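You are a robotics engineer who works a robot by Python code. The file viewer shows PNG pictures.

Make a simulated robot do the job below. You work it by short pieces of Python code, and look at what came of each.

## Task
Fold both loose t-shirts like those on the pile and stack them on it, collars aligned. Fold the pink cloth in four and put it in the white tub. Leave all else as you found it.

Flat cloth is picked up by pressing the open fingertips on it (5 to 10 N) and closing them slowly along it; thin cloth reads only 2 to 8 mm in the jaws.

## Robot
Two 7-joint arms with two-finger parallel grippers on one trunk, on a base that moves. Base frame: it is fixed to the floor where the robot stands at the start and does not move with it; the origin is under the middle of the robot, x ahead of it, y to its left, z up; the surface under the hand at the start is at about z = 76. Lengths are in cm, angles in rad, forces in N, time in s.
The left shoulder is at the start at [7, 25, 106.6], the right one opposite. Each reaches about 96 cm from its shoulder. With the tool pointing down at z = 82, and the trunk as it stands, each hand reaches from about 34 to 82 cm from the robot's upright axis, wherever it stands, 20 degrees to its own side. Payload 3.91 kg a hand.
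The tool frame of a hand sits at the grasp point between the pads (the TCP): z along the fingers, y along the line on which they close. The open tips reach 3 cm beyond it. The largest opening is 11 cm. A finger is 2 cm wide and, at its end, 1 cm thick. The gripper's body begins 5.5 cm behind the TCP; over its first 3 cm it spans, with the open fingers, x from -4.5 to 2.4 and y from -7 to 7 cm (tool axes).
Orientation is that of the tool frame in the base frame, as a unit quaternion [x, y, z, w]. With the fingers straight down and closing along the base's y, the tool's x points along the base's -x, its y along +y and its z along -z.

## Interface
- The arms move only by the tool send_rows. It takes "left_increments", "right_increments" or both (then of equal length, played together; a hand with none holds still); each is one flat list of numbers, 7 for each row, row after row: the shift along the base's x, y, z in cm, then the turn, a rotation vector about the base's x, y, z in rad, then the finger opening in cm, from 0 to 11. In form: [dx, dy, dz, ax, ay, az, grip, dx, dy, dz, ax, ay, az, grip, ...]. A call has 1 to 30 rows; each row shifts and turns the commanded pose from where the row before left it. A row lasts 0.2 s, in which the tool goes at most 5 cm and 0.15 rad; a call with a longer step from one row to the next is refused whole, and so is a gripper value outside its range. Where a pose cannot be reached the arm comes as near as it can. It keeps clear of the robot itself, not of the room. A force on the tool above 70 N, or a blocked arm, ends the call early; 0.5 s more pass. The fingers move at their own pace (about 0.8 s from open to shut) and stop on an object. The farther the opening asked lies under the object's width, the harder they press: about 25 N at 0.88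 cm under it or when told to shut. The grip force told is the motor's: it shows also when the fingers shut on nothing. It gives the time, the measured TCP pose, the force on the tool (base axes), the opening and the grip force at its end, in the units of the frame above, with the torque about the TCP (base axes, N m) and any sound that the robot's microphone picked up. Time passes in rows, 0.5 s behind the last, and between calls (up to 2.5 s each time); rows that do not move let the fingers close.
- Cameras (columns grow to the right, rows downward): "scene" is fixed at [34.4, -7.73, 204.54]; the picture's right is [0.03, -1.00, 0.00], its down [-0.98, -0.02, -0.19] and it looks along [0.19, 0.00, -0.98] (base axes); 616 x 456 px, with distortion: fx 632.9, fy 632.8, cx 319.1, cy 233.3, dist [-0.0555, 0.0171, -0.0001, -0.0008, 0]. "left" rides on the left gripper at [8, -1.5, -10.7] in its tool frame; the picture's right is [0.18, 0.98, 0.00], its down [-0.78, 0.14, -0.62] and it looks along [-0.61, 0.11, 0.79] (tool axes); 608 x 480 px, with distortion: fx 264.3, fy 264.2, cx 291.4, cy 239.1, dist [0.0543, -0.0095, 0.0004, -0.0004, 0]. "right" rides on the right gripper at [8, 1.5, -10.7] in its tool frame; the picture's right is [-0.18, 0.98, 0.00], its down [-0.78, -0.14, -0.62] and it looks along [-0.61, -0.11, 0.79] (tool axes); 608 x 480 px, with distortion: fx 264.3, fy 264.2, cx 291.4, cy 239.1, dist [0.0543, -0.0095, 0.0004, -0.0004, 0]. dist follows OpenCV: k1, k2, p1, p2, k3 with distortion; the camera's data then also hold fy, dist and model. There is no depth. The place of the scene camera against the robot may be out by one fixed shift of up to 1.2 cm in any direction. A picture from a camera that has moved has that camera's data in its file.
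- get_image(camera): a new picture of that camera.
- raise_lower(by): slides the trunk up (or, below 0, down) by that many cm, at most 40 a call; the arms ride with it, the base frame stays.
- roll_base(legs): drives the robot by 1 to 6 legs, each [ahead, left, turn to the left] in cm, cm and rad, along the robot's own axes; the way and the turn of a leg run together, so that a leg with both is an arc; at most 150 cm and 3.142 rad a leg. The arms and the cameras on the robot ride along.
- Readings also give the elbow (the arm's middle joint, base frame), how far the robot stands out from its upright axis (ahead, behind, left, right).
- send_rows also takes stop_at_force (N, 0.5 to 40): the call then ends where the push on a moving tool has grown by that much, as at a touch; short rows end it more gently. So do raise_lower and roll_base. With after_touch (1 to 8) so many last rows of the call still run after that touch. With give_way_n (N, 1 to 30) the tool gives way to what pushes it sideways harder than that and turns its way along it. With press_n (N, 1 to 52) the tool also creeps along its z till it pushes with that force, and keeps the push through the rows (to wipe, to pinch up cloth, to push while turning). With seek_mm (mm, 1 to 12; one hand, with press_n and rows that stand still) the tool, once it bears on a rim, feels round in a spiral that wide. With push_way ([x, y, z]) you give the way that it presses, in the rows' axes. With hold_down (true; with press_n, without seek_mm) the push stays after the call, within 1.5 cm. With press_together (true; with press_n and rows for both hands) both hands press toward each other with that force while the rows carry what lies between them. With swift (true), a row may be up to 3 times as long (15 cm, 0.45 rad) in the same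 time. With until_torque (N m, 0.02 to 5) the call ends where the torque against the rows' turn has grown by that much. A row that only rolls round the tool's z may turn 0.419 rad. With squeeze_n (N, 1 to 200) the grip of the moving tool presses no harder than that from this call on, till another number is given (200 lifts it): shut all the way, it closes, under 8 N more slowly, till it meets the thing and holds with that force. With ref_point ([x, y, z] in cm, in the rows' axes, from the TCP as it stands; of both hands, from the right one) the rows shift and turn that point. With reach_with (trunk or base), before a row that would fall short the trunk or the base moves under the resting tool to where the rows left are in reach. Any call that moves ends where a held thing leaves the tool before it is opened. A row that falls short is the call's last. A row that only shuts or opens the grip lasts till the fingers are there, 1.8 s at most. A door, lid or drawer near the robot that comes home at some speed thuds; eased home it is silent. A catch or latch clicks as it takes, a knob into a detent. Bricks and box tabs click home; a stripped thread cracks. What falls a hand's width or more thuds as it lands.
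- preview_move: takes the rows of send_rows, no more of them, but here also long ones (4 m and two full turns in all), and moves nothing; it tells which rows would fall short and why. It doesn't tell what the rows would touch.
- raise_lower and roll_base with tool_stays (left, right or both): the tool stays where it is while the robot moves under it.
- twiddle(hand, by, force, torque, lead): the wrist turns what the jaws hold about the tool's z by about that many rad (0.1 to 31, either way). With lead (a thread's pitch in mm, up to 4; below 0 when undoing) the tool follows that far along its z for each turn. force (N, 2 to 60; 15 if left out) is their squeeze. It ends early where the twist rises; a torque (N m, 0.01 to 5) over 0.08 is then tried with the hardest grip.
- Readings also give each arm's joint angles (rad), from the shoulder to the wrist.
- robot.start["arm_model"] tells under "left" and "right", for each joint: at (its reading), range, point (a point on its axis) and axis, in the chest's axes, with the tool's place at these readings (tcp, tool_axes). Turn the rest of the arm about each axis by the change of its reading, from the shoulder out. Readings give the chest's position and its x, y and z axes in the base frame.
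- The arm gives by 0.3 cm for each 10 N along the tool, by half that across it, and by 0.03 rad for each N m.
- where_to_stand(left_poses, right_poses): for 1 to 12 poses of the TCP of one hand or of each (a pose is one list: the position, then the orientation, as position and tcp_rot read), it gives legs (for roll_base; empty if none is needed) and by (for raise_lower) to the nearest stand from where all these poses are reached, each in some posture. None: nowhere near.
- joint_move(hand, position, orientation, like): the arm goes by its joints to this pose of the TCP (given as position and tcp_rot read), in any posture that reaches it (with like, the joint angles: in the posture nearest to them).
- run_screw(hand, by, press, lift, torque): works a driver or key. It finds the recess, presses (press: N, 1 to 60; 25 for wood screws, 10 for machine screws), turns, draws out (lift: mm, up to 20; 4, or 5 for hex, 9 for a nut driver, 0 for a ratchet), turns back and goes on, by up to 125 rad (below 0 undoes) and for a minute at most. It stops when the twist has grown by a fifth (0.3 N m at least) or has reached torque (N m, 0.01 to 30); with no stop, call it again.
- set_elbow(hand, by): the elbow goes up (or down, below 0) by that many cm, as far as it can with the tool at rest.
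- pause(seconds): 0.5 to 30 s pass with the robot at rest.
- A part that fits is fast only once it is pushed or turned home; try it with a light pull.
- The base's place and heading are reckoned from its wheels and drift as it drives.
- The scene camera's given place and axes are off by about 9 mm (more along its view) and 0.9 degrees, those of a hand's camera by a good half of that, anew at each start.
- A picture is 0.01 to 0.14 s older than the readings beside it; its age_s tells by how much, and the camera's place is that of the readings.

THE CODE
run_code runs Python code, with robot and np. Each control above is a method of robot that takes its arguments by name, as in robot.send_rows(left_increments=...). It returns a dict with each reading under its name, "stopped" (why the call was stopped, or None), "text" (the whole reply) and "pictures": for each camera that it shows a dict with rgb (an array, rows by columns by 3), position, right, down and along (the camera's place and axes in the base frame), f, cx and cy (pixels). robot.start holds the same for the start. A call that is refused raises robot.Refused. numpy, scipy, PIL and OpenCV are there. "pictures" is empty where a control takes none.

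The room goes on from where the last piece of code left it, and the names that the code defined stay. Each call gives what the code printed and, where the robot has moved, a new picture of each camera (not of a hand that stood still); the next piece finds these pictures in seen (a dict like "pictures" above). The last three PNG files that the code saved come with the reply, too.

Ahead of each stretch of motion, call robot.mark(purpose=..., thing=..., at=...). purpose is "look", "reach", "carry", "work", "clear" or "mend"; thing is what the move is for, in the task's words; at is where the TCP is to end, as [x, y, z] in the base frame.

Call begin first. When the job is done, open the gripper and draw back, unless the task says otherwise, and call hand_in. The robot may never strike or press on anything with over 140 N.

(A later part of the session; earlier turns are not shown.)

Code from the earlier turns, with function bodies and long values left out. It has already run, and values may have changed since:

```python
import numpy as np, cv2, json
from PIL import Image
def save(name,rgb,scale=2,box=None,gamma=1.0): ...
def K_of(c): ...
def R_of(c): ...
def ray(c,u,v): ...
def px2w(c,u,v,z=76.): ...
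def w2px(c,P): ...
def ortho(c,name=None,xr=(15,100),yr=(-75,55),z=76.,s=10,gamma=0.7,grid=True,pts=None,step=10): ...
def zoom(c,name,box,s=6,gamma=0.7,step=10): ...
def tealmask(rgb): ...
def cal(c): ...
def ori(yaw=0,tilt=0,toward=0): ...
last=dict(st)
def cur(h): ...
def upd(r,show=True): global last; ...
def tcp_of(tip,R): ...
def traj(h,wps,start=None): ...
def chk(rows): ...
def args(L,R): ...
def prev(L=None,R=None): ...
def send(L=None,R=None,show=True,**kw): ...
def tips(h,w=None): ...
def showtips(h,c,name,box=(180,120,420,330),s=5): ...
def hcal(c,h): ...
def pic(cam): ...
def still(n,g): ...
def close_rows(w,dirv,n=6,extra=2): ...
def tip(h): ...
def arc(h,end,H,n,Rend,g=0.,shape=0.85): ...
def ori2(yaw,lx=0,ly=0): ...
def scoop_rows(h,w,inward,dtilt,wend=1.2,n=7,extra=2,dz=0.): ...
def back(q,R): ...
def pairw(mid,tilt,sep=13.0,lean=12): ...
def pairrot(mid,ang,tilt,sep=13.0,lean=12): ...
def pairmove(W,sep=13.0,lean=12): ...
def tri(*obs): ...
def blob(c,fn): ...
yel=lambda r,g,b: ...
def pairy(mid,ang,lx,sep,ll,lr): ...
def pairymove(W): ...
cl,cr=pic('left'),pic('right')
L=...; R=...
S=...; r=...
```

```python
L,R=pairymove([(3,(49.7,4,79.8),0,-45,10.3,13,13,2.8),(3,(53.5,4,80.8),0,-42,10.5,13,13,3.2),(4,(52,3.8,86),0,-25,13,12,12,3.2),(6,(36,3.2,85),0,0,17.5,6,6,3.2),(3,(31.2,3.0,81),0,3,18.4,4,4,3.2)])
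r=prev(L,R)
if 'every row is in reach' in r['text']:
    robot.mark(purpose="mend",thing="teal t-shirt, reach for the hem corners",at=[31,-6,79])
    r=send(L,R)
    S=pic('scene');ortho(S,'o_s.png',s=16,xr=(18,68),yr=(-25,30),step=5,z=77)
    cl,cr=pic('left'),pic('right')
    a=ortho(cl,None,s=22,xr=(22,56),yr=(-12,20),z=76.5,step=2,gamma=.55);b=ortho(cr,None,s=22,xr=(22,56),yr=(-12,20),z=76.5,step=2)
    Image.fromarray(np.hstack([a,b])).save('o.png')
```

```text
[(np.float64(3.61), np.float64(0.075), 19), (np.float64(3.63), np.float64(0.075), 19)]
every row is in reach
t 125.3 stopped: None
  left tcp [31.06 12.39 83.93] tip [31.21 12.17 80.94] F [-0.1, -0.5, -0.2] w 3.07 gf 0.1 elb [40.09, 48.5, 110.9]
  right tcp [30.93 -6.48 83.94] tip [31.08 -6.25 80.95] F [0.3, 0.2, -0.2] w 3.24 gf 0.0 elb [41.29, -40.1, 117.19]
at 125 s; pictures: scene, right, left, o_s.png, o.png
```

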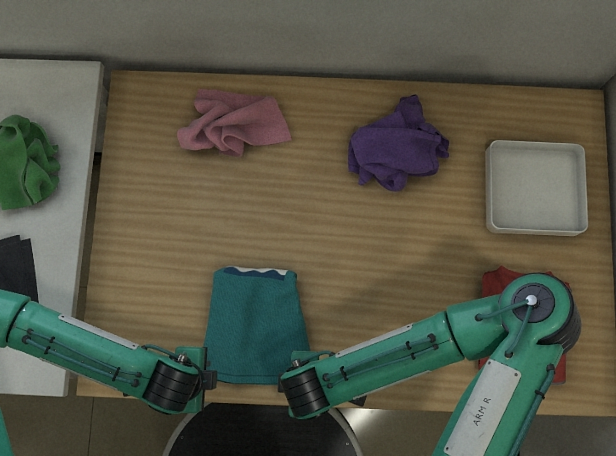

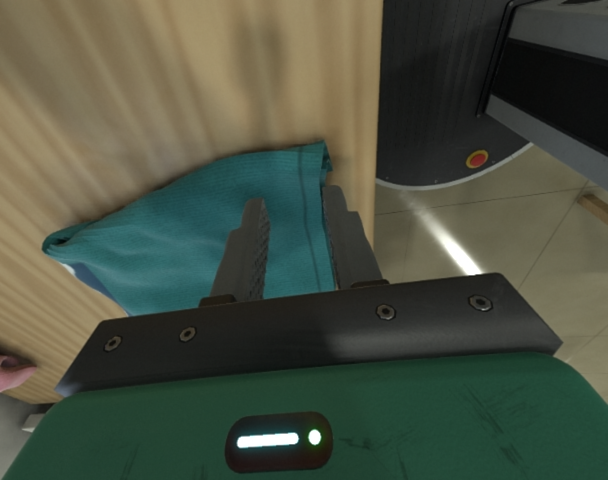

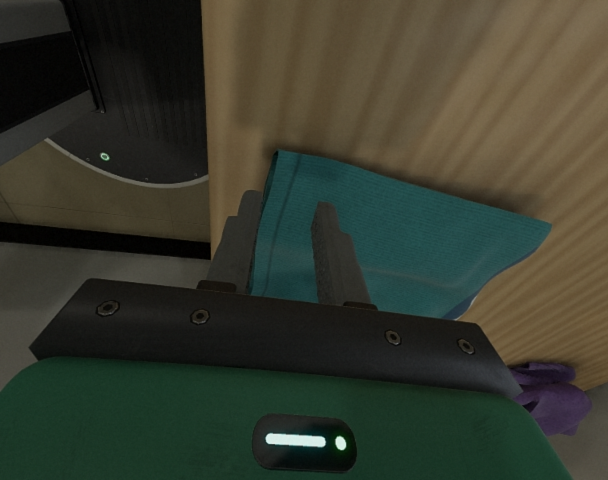

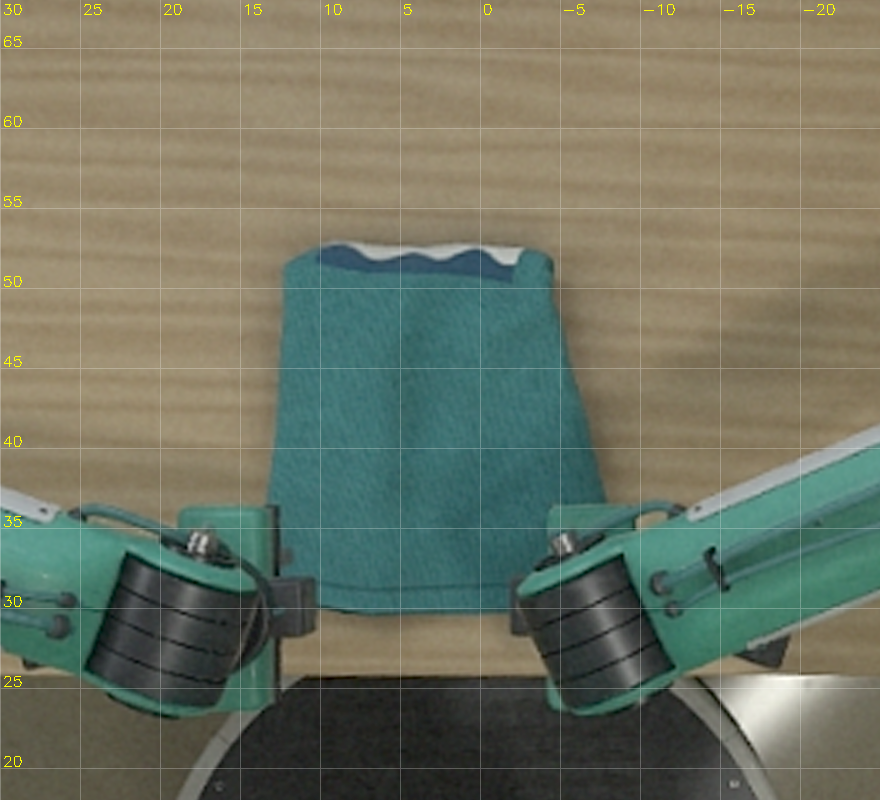

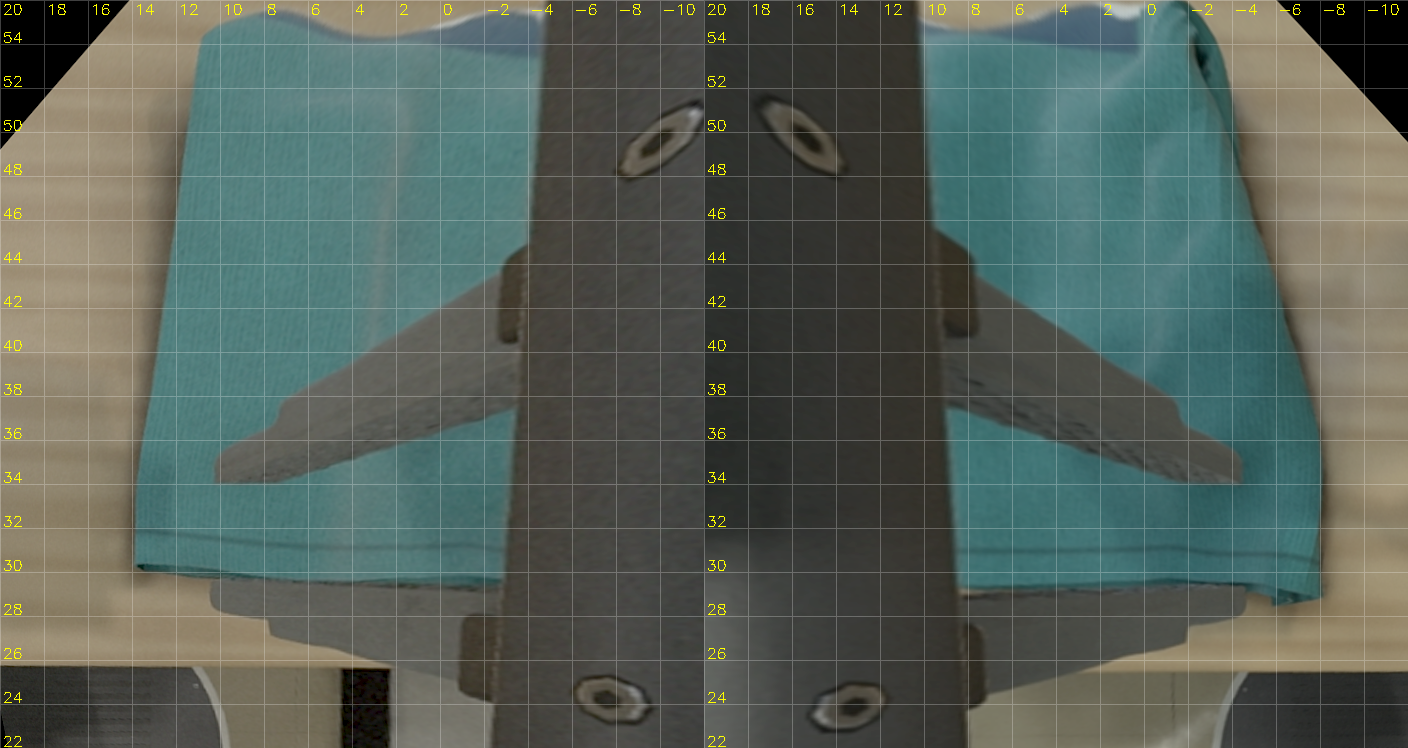

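```python
L=traj('left',[(2,(31.25,12.5,78.5),None,3.2),(2,(31.25,12.5,76.9),None,None)])
R=traj('right',[(2,(29.8,-6.7,78.5),None,3.2),(2,(29.8,-6.7,76.9),None,None)])
send(L,R,show=False)
robot.mark(purpose="mend",thing="teal t-shirt, open the cross fold",at=[72.5,-6.5,80.5])
r=send(np.vstack([still(5,3.2),close_rows(3.2,(1,0,0),n=5)]),np.vstack([still(5,3.2),close_rows(3.2,(1,0,0),n=5)]),press_n=7)
cl,cr=pic('left'),pic('right')
Image.fromarray(np.hstack([zoom(cl,None,(170,80,410,300),3,step=0,gamma=.55),zoom(cr,None,(170,80,410,300),3,step=0)])).save('z.png')
La=arc('left',(71.3,12.0,77.8),17.5,24,ori2(-90,-6,-4))
Ra=arc('right',(72.6,-7.0,77.8),18.5,24,ori2(90,-6,4))
r=prev(La,Ra)
if 'every row is in reach' in r['text'] and all(0.15<last[h+'_width']<1.2 for h in('left','right')):
    send(La[:8],Ra[:8])
```

```text
t 129.1 stopped: None
  left tcp [32.34 12.62 79.17] tip [32.49 12.41 76.18] F [-2.3, -0.2, 7.0] w 0.48 gf 7.1 elb [39.6, 48.4, 108.69]
  right tcp [31.01 -6.83 79.24] tip [31.17 -6.6  76.25] F [-1.9, 0.7, 7.1] w 0.46 gf 3.9 elb [41.19, -39.8, 114.09]
[(np.float64(2.64), np.float64(0.008), 24), (np.float64(2.81), np.float64(0.008), 24)]
every row is in reach
t 132.0 stopped: None
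  left tcp [42.26 12.52 93.58] tip [42.29 12.3  90.59] F [-0.3, -0.1, -0.3] w 0.46 gf 6.6 elb [39.9, 50.4, 118.89]
  right tcp [41.55 -6.92 94.58] tip [41.56 -6.71 91.59] F [0.1, 0.4, -0.5] w 0.43 gf 4.0 elb [38.71, -43.01, 126.3]
at 132 s; pictures: scene, right, left, z.png
```

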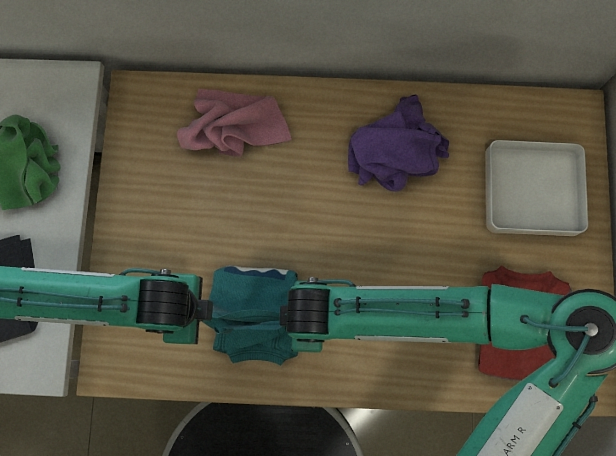

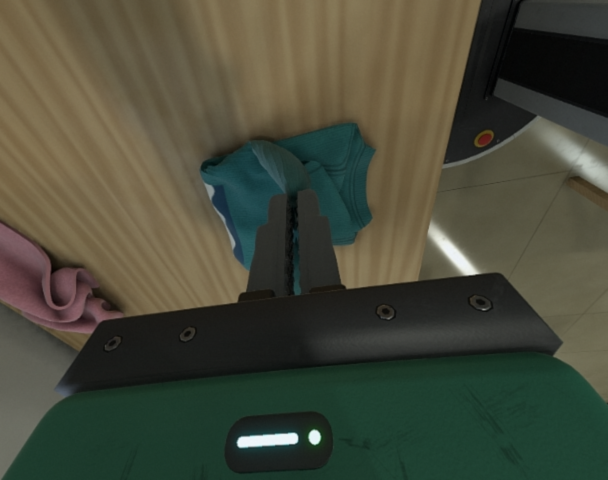

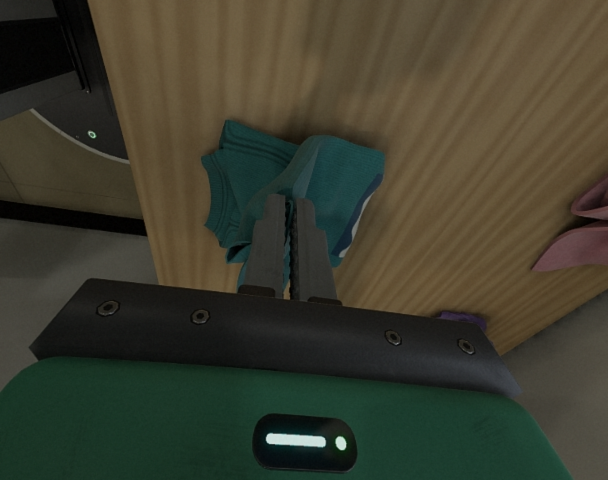

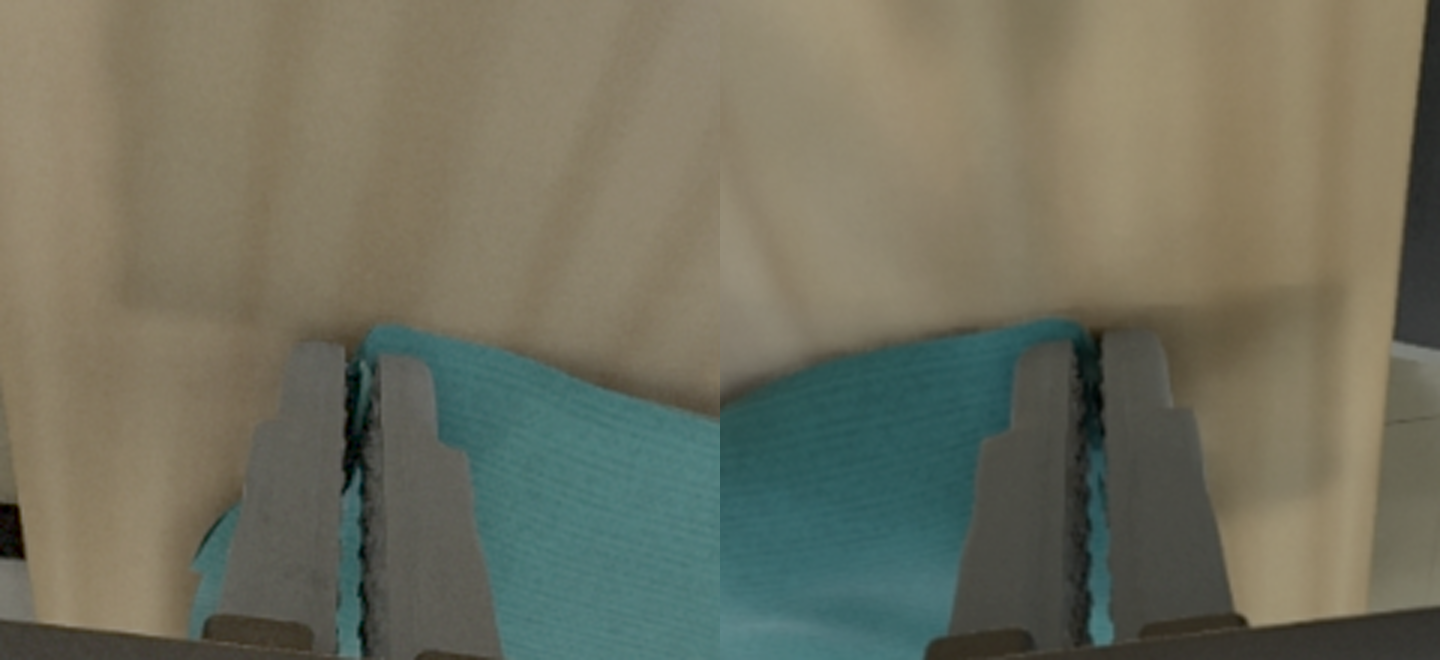

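```python
r=send(La[8:],Ra[8:])
S=pic('scene');ortho(S,'o_s.png',s=18,xr=(28,80),yr=(-22,28),step=5,z=77)
```

```text
t 136.5 stopped: None
  left tcp [71.75 12.19 80.55] tip [71.46 11.98 77.57] F [-0.1, -0.1, -0.1] w 0.46 gf 6.2 elb [44.69, 34.98, 110.21]
  right tcp [73.03 -7.17 80.54] tip [72.72 -6.97 77.56] F [0.0, 0.3, -0.4] w 0.46 gf 3.2 elb [45.19, -27.2, 112.61]
at 137 s; pictures: scene, right, left, o_s.png
```

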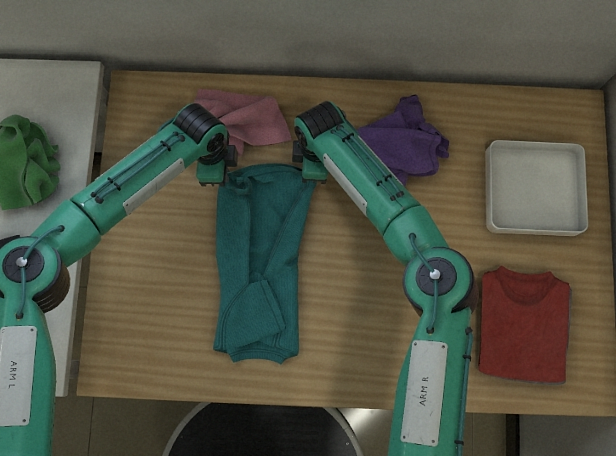

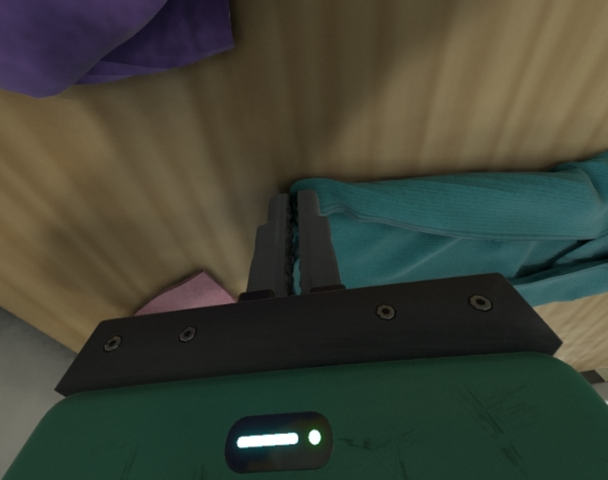

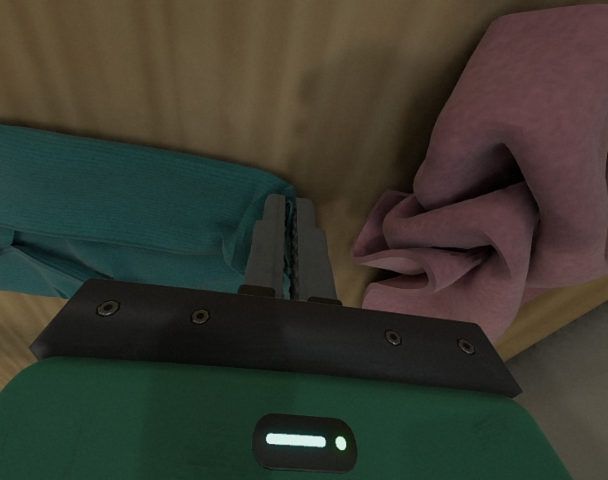

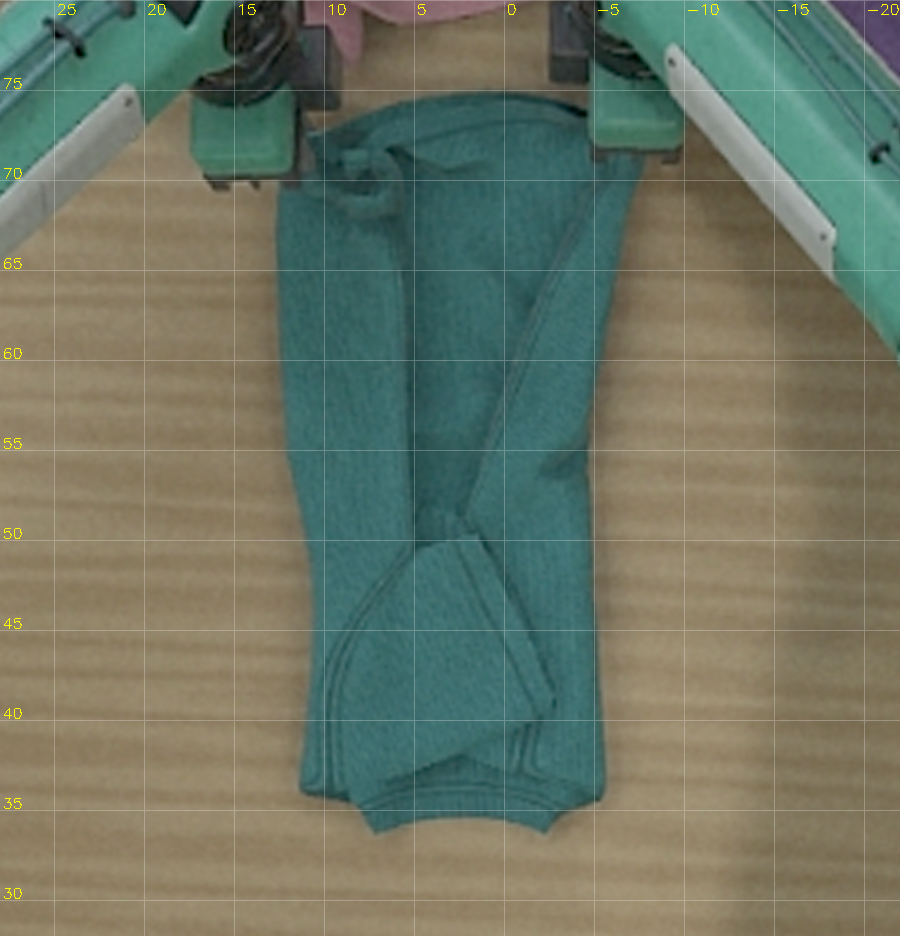

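```python
L=traj('left',[(2,(72.2,12.5,77.4),None,0),(3,(72.5,12.5,77.5),None,2.6),(3,(74.6,12.0,77.9),ori2(-90,4,-4),2.6),(4,(72,12,84),ori2(-70,4,-10),3.6),(9,(50,9.3,82),ori2(0,0,-22),3.6)])
R=traj('right',[(2,(73.2,-7.3,77.4),None,0),(3,(73.5,-7.3,77.5),None,2.6),(3,(75.6,-7,77.9),ori2(90,4,4),2.6),(4,(73,-6,84),ori2(70,4,10),3.6),(9,(52,-3.4,82),ori2(0,0,22),3.6)])
r=prev(L,R)
if 'every row is in reach' in r['text']:
    robot.mark(purpose="mend",thing="teal t-shirt, reach for the pleat at its waist",at=[52,-4,80])
    r=send(L,R)
    S=pic('scene');ortho(S,'o_s.png',s=18,xr=(28,80),yr=(-22,28),step=5,z=77)
    cl,cr=pic('left'),pic('right')
    a=ortho(cl,None,s=18,xr=(30,80),yr=(-14,22),z=76.8,step=2,gamma=.5);b=ortho(cr,None,s=18,xr=(30,80),yr=(-14,22),z=76.8,step=2,gamma=.6)
    Image.fromarray(np.hstack([a,b])).save('o.png')
```

```text
[(np.float64(3.67), np.float64(0.14), 21), (np.float64(3.47), np.float64(0.14), 21)]
every row is in reach
t 141.5 stopped: None
  left tcp [50.   10.44 84.83] tip [50.01  9.3  82.05] F [0.0, -0.2, -0.4] w 3.7 gf 0.1 elb [38.31, 51.68, 111.9]
  right tcp [52.05 -4.56 84.83] tip [52.02 -3.43 82.05] F [0.2, 0.6, -0.4] w 3.62 gf 0.1 elb [40.19, -41.9, 120.81]
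at 142 s; pictures: scene, right, left, o_s.png, o.png
```

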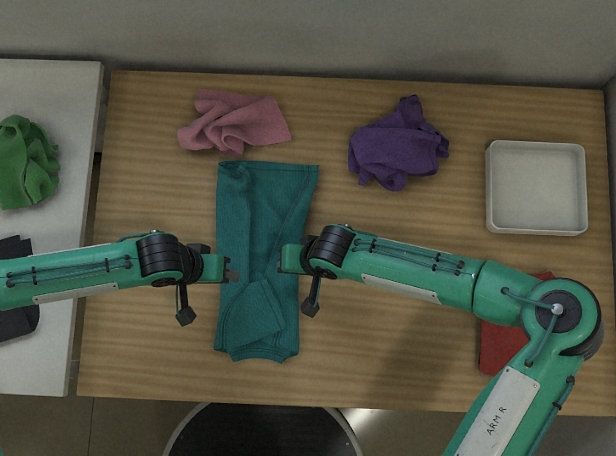

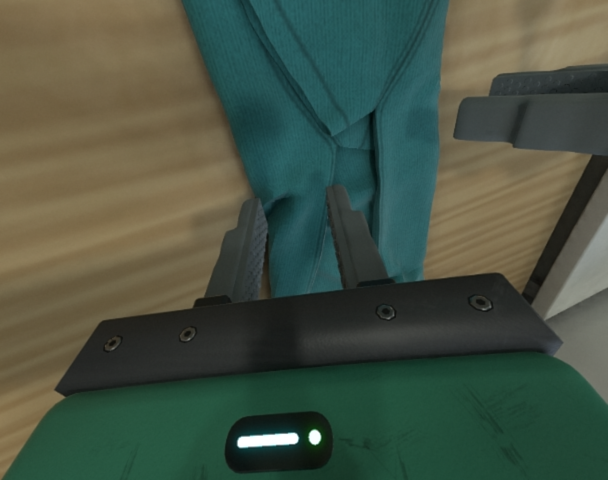

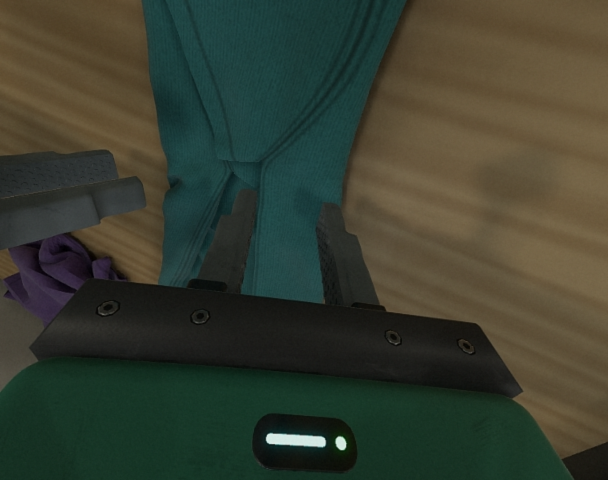

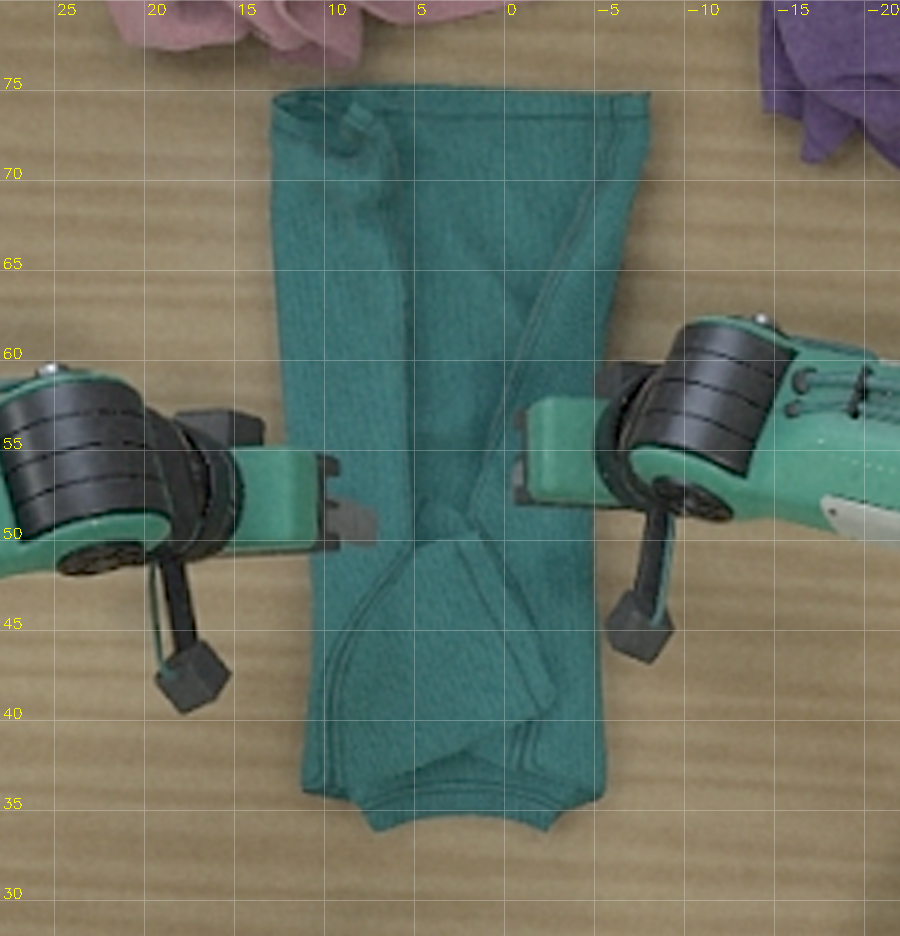

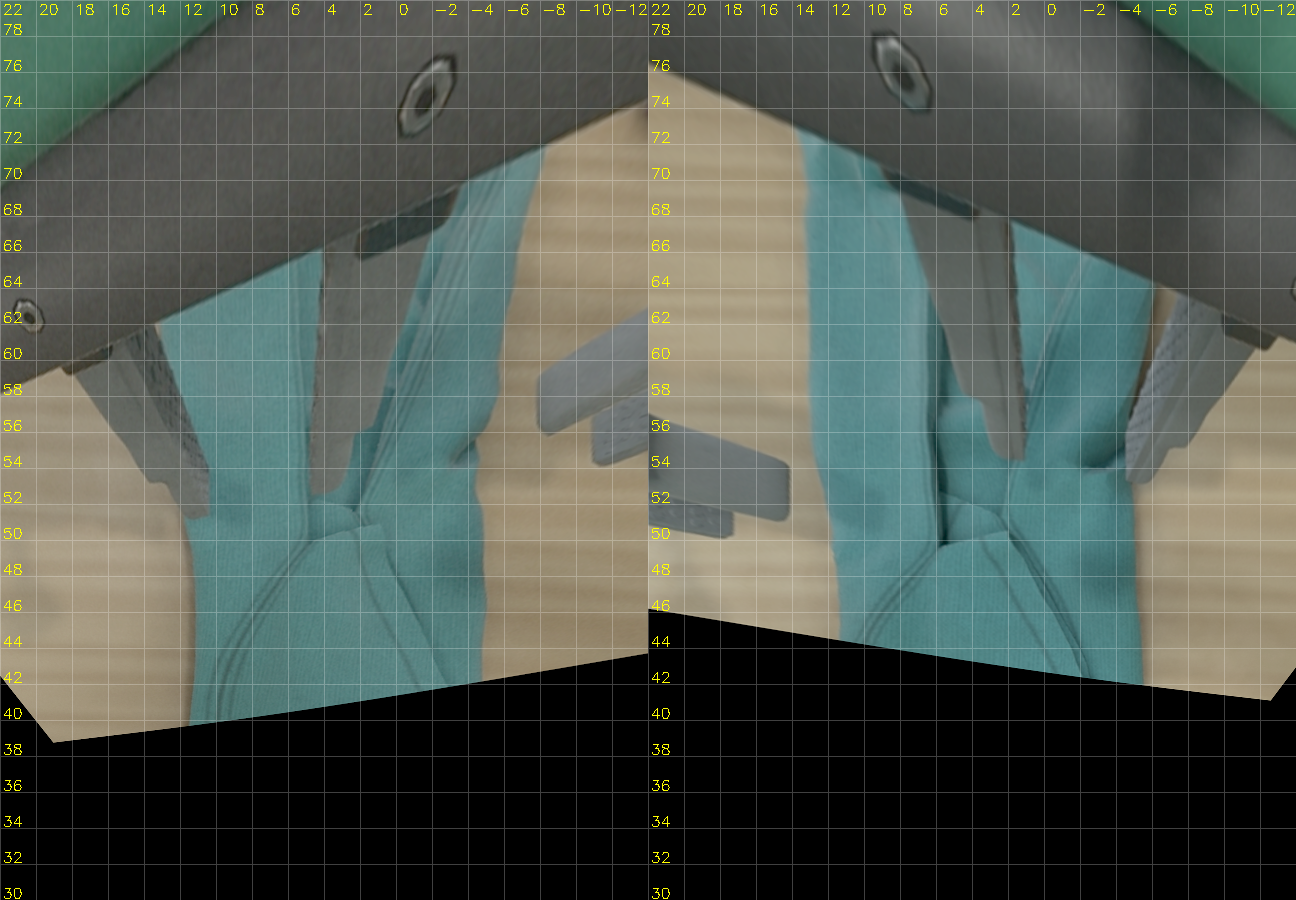

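```python
print('L armpit',tri((cl,262,163),(cr,373,112)),'R armpit',tri((cl,231,170),(cr,335,144)),'cuff',tri((cl,217,160),(cr,333,136)))
Image.fromarray(np.hstack([zoom(cl,None,(130,0,410,310),2.6,step=20,gamma=.5),zoom(cr,None,(180,0,460,310),2.6,step=20,gamma=.6)])).save('z.png')
zoom(S,'zs.png',(205,150,330,260),8,gamma=.5)
```

```text
L armpit (array([49.6,  5.2, 77.5]), [0.05, 0.05]) R armpit (array([51.3,  2.3, 76.9]), [0.13, 0.13]) cuff (array([50.3,  1.7, 77.9]), [0.15, 0.15])
at 142 s; pictures: z.png, zs.png
```

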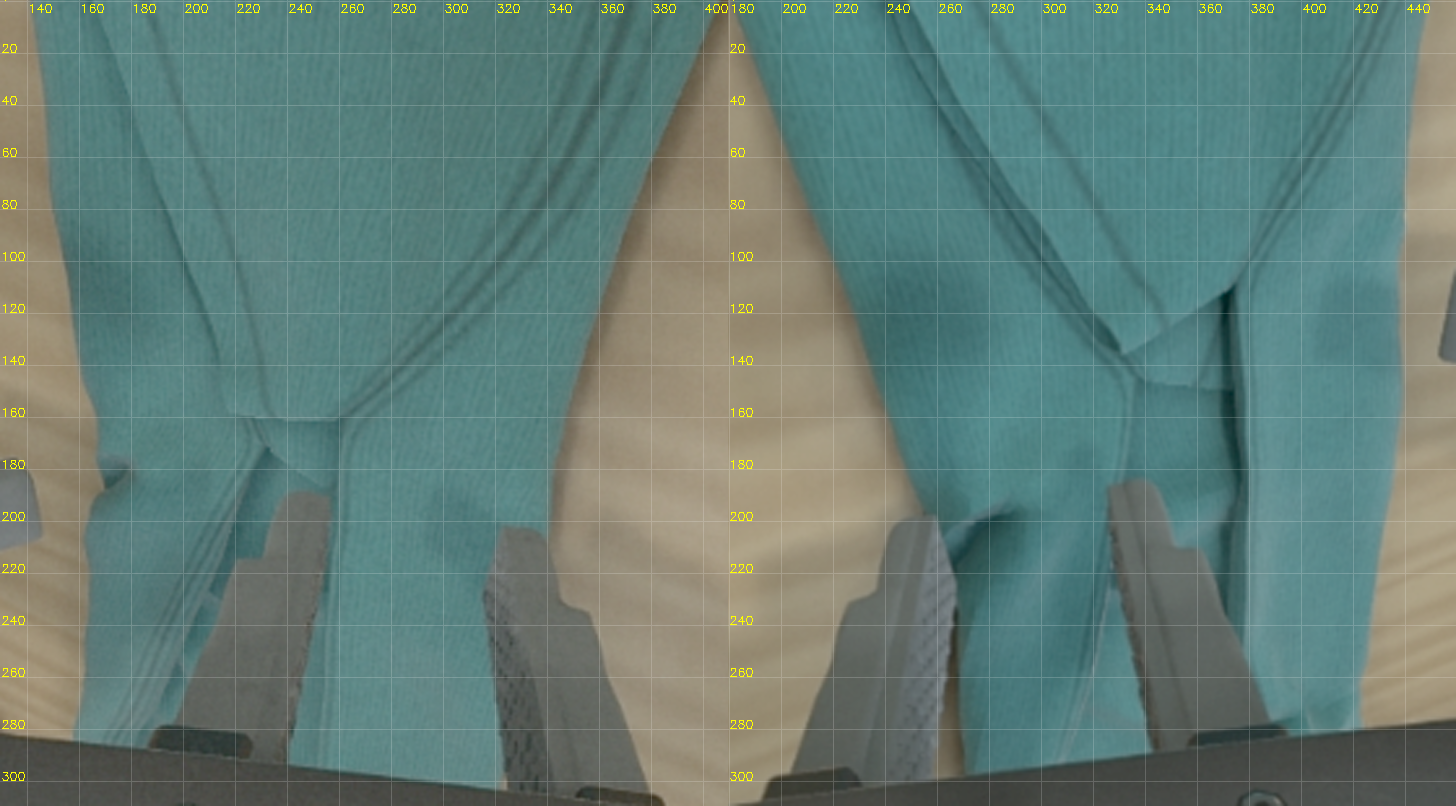

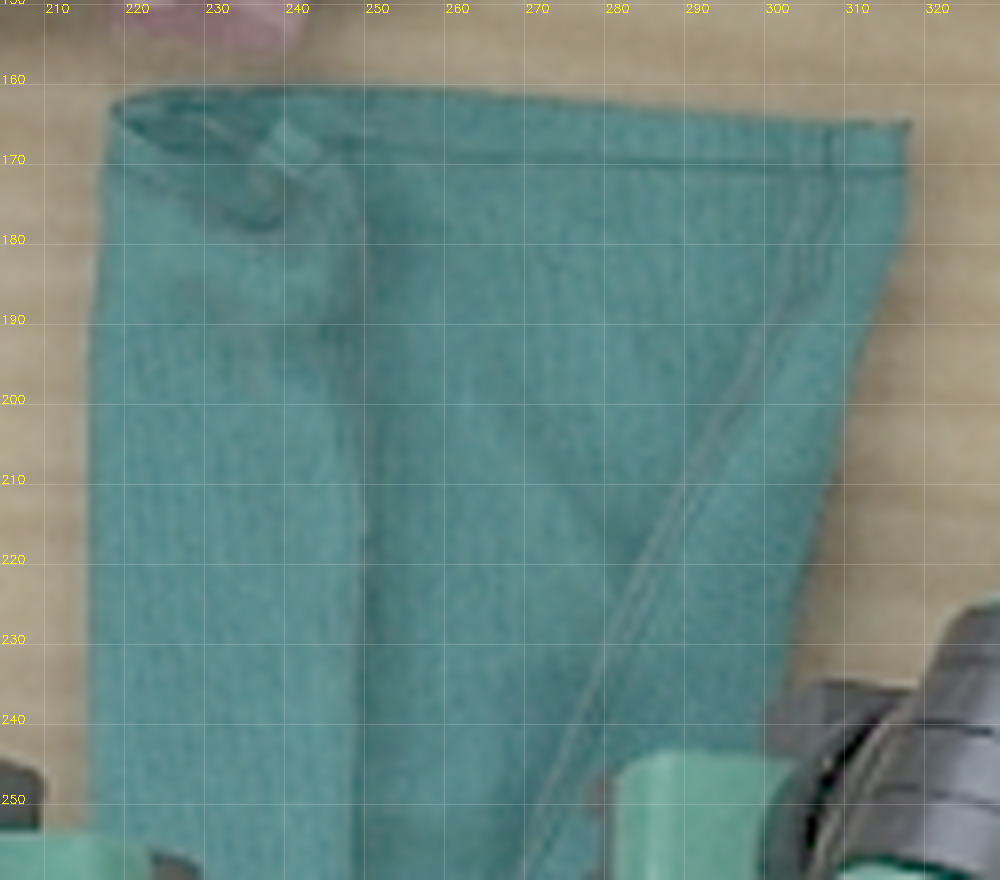

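```python
L=traj('left',[(4,(48,10.0,79),ori2(0,0,-7),3.6),(2,(48,10.0,76.9),None,None)])
R=traj('right',[(4,(51,-2.8,79.5),ori2(0,0,27),0.8),(2,(51,-2.8,77.7),None,None)])
r=prev(L,R)
if 'every row is in reach' in r['text']:
    robot.mark(purpose="mend",thing="teal t-shirt, pull the pleat out",at=[48,11.5,79.5])
    send(L,R,show=False)
    Lc=np.vstack([still(5,3.6),close_rows(3.6,(0,0,0),n=5)])
    r=send(Lc,still(len(Lc),0.8),press_n=6,hold_down=False)
    L=traj('left',[(5,(48,11.2,77.4),ori2(0,0,-30),0)])
    r=prev(L,None)
    r=send(L,None)
    cl,cr=pic('left'),pic('right')
    S=pic('scene');ortho(S,'o_s.png',s=18,xr=(28,80),yr=(-22,28),step=5,z=77)
```

```text
[(np.float64(1.11), np.float64(0.067), 6), (np.float64(0.96), np.float64(0.021), 6)]
every row is in reach
t 151.0 stopped: None
  left tcp [47.93 10.16 79.34] tip [47.94  9.78 76.36] F [-0.2, -1.2, 6.1] w 0.72 gf 5.7 elb [41.09, 46.81, 110.99]
  right tcp [51.   -3.82 79.69] tip [51.01 -2.45 77.02] F [-0.6, -0.8, 6.2] w 0.82 gf 0.0 elb [40.21, -42.0, 116.5]
[(np.float64(0.55), np.float64(0.08), 5)]
every row is in reach
t 152.6 stopped: None
  left tcp [48.03 12.8  79.77] tip [48.04 11.32 77.16] F [0.3, -0.6, -0.3] w 0.58 gf 2.6 elb [35.1, 54.82, 108.88]
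  right tcp [51.01 -3.78 79.69] tip [51.02 -2.41 77.02] F [-0.3, -0.8, 6.8] w 0.82 gf 0.0 elb [40.21, -42.0, 116.5]
at 153 s; pictures: scene, right, left, o_s.png
```

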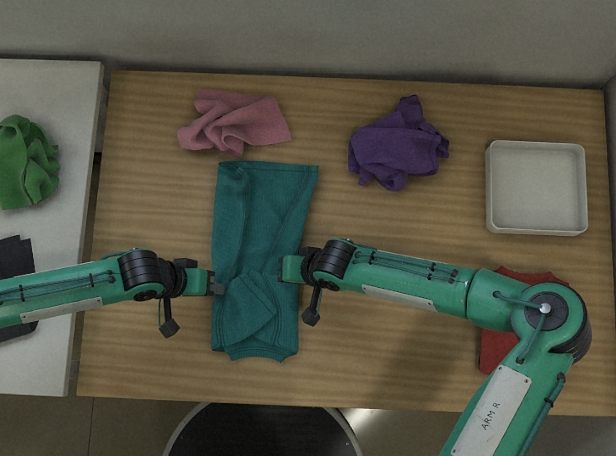

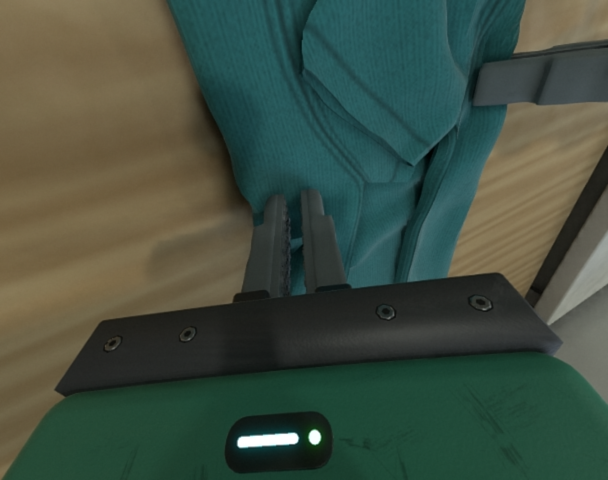

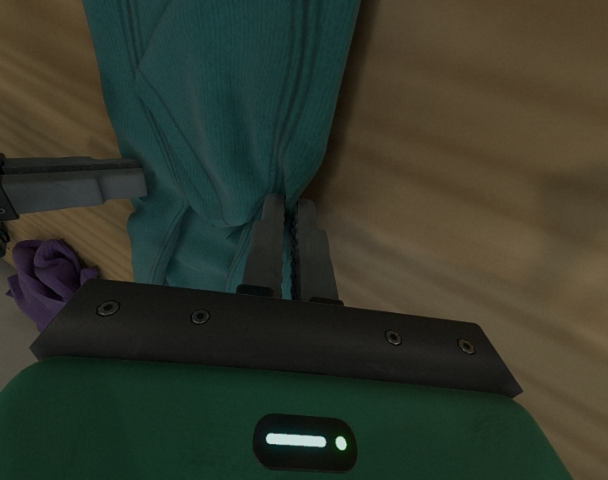

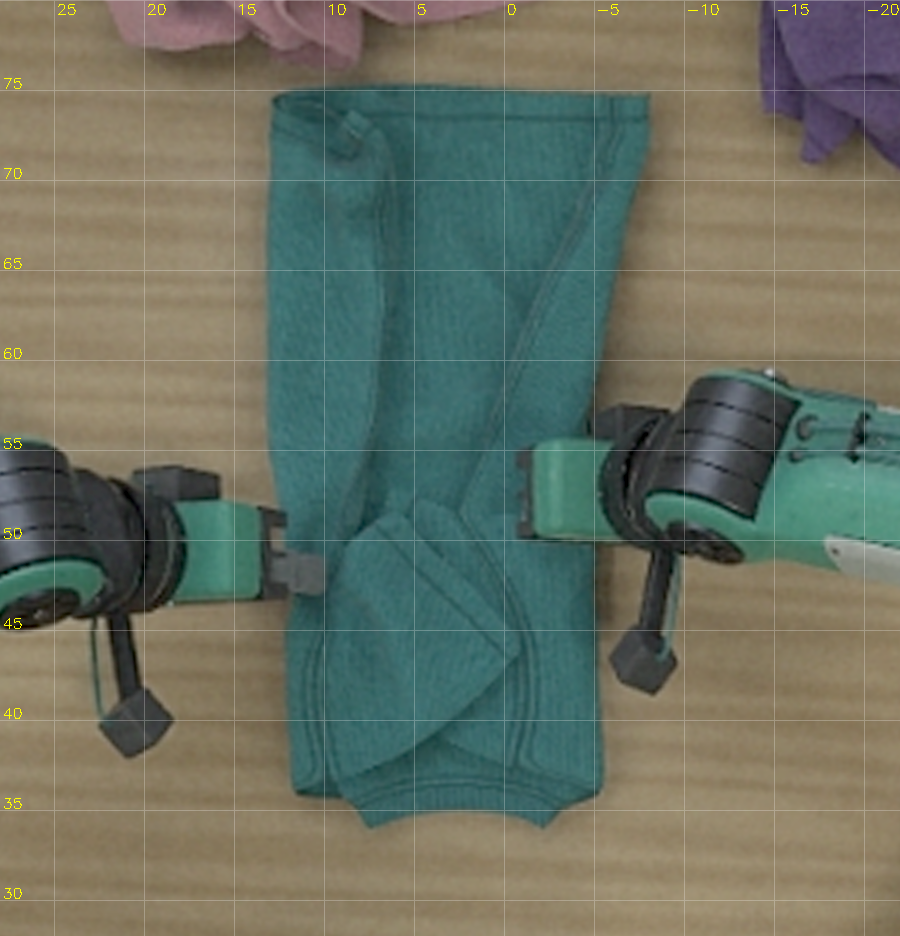

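```python
L=traj('left',[(3,(48,11.5,77.8),None,2.6),(3,(49,13.5,81),None,2.6),(8,(66.5,10.5,82),ori2(0,10,-12),0.8)])
R=traj('right',[(3,(51,-2.6,78.3),None,0.8),(3,(53,-3.5,81.5),ori2(0,0,20),2.0),(8,(72.0,-6.3,80.5),ori2(0,0,0),4.2)])
r=prev(L,R)
if 'every row is in reach' in r['text']:
    robot.mark(purpose="mend",thing="teal t-shirt, reach for the flap ends",at=[72,-6.3,79.5])
    r=send(L,R)
    S=pic('scene');ortho(S,'o_s.png',s=18,xr=(28,80),yr=(-22,28),step=5,z=77)
    cl,cr=pic('left'),pic('right')
    a=ortho(cl,None,s=28,xr=(58,80),yr=(-4,18),z=77,step=2,gamma=.5);b=ortho(cr,None,s=28,xr=(58,80),yr=(-13,9),z=76.6,step=2,gamma=.6)
    Image.fromarray(np.hstack([a,b])).save('o.png')
```

```text
[(np.float64(3.52), np.float64(0.044), 14), (np.float64(3.51), np.float64(0.044), 14)]
every row is in reach
t 156.6 stopped: None
  left tcp [66.01 11.12 84.82] tip [66.49 10.48 81.93] F [-0.3, -0.4, -0.1] w 0.96 gf 0.1 elb [42.5, 44.68, 113.68]
  right tcp [71.98 -6.24 83.2 ] tip [71.99 -6.24 80.2 ] F [0.4, 0.5, -0.4] w 4.25 gf 0.0 elb [45.5, -28.0, 117.9]
at 157 s; pictures: scene, right, left, o_s.png, o.png
```

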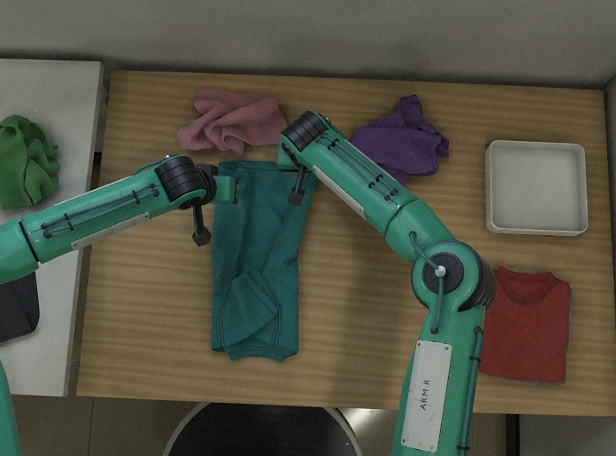

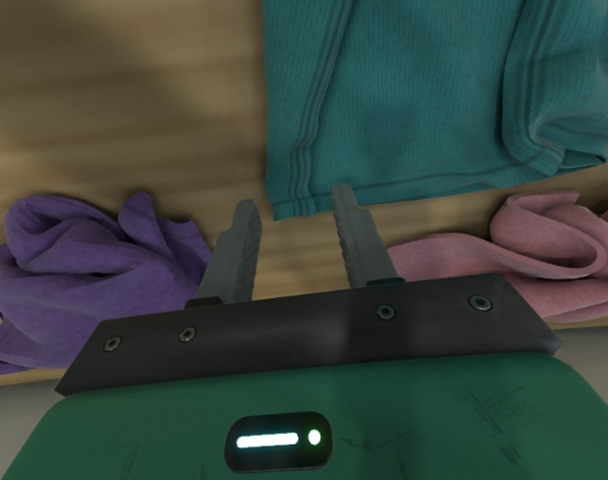

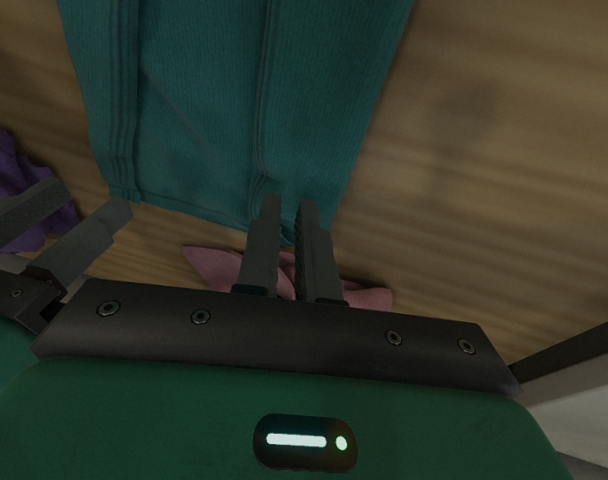

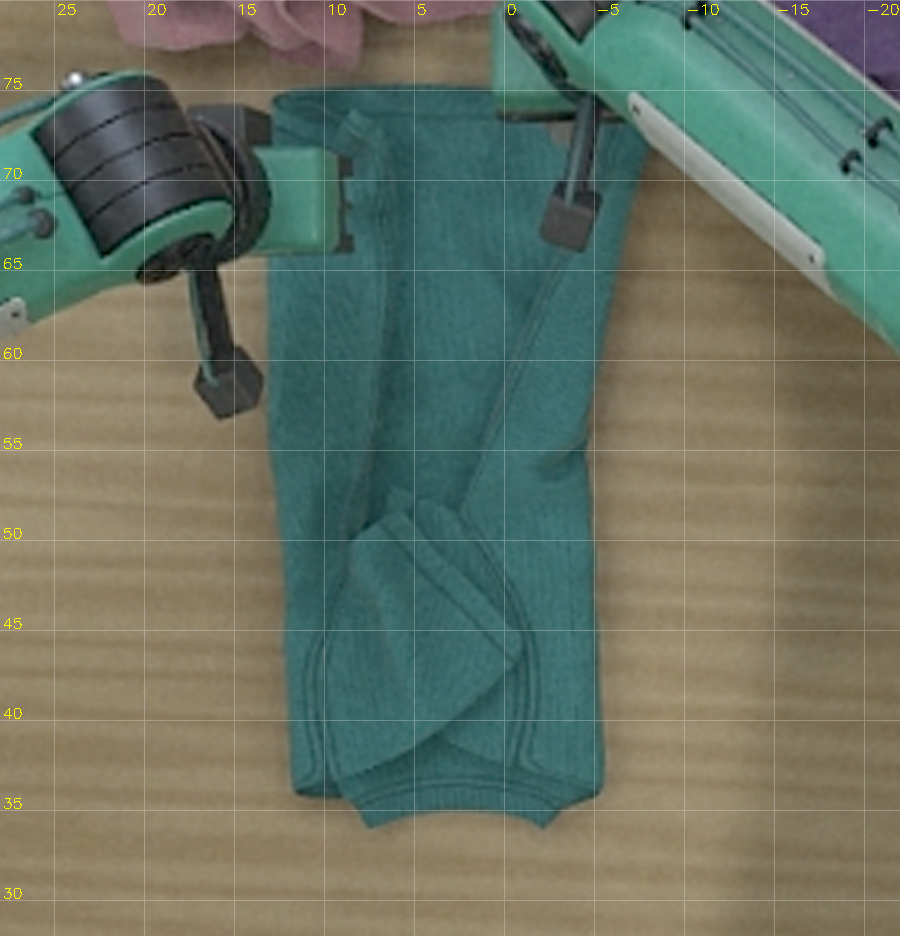

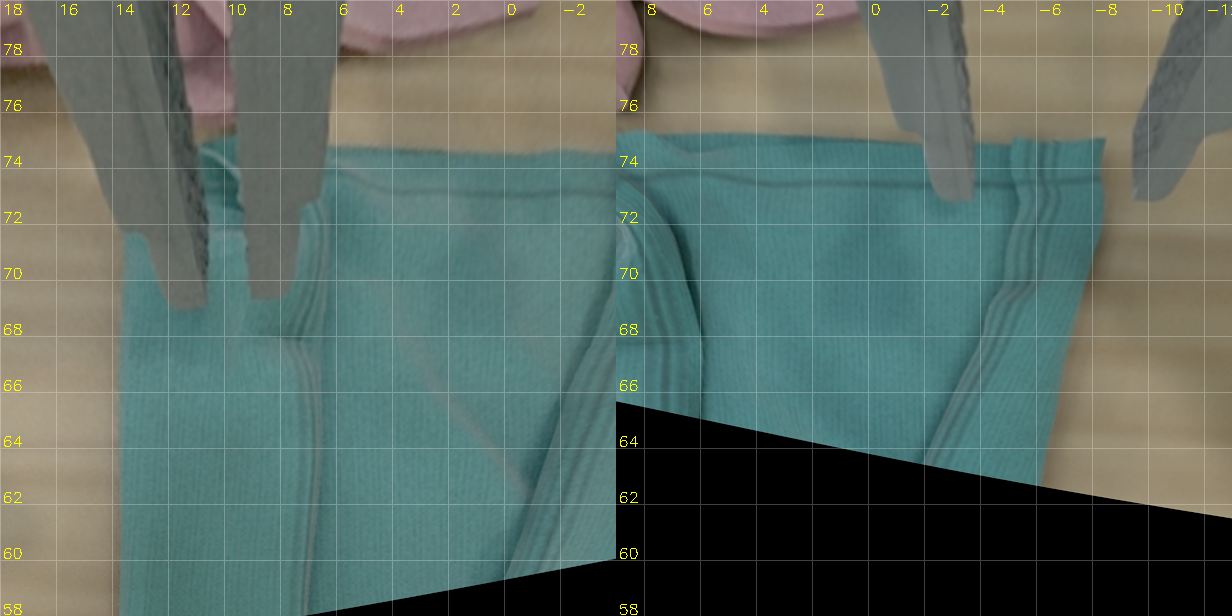

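```python
robot.mark(purpose="mend",thing="teal t-shirt, refold the right flap",at=[72,-1,80.5])
L=traj('left',[(3,(66.5,9.6,77.6),None,0.8),(5,(74,9.2,77.3),None,0.8),(3,(73,12,82),None,0.8)])
R=traj('right',[(6,(72.3,-6.55,78),None,4.2),(5,(72.3,-6.55,76.8),None,4.2)])
r=send(L,R)
r=send(None,still(6,4.2),press_n=3)
cr=pic('right');zoom(cr,'z.png',(180,100,420,280),4,step=0)
```

```text
t 159.3 stopped: None
  left tcp [72.5  12.69 84.91] tip [72.99 12.04 82.02] F [-0.3, -0.3, 0.0] w 0.79 gf 0.0 elb [43.49, 42.11, 112.8]
  right tcp [72.25 -6.5  79.83] tip [72.26 -6.5  76.83] F [0.2, 0.3, -0.6] w 4.25 gf 0.0 elb [45.51, -27.19, 115.4]
t 160.8 stopped: None
  left tcp [72.48 12.66 84.91] tip [72.97 12.02 82.02] F [-0.3, -0.1, -0.1] w 0.79 gf 0.0 elb [43.49, 42.01, 112.78]
  right tcp [72.23 -6.5  79.19] tip [72.24 -6.49 76.19] F [-0.1, -0.7, 3.6] w 4.22 gf 0.1 elb [45.5, -27.12, 114.91]
at 161 s; pictures: scene, right, left, z.png
```

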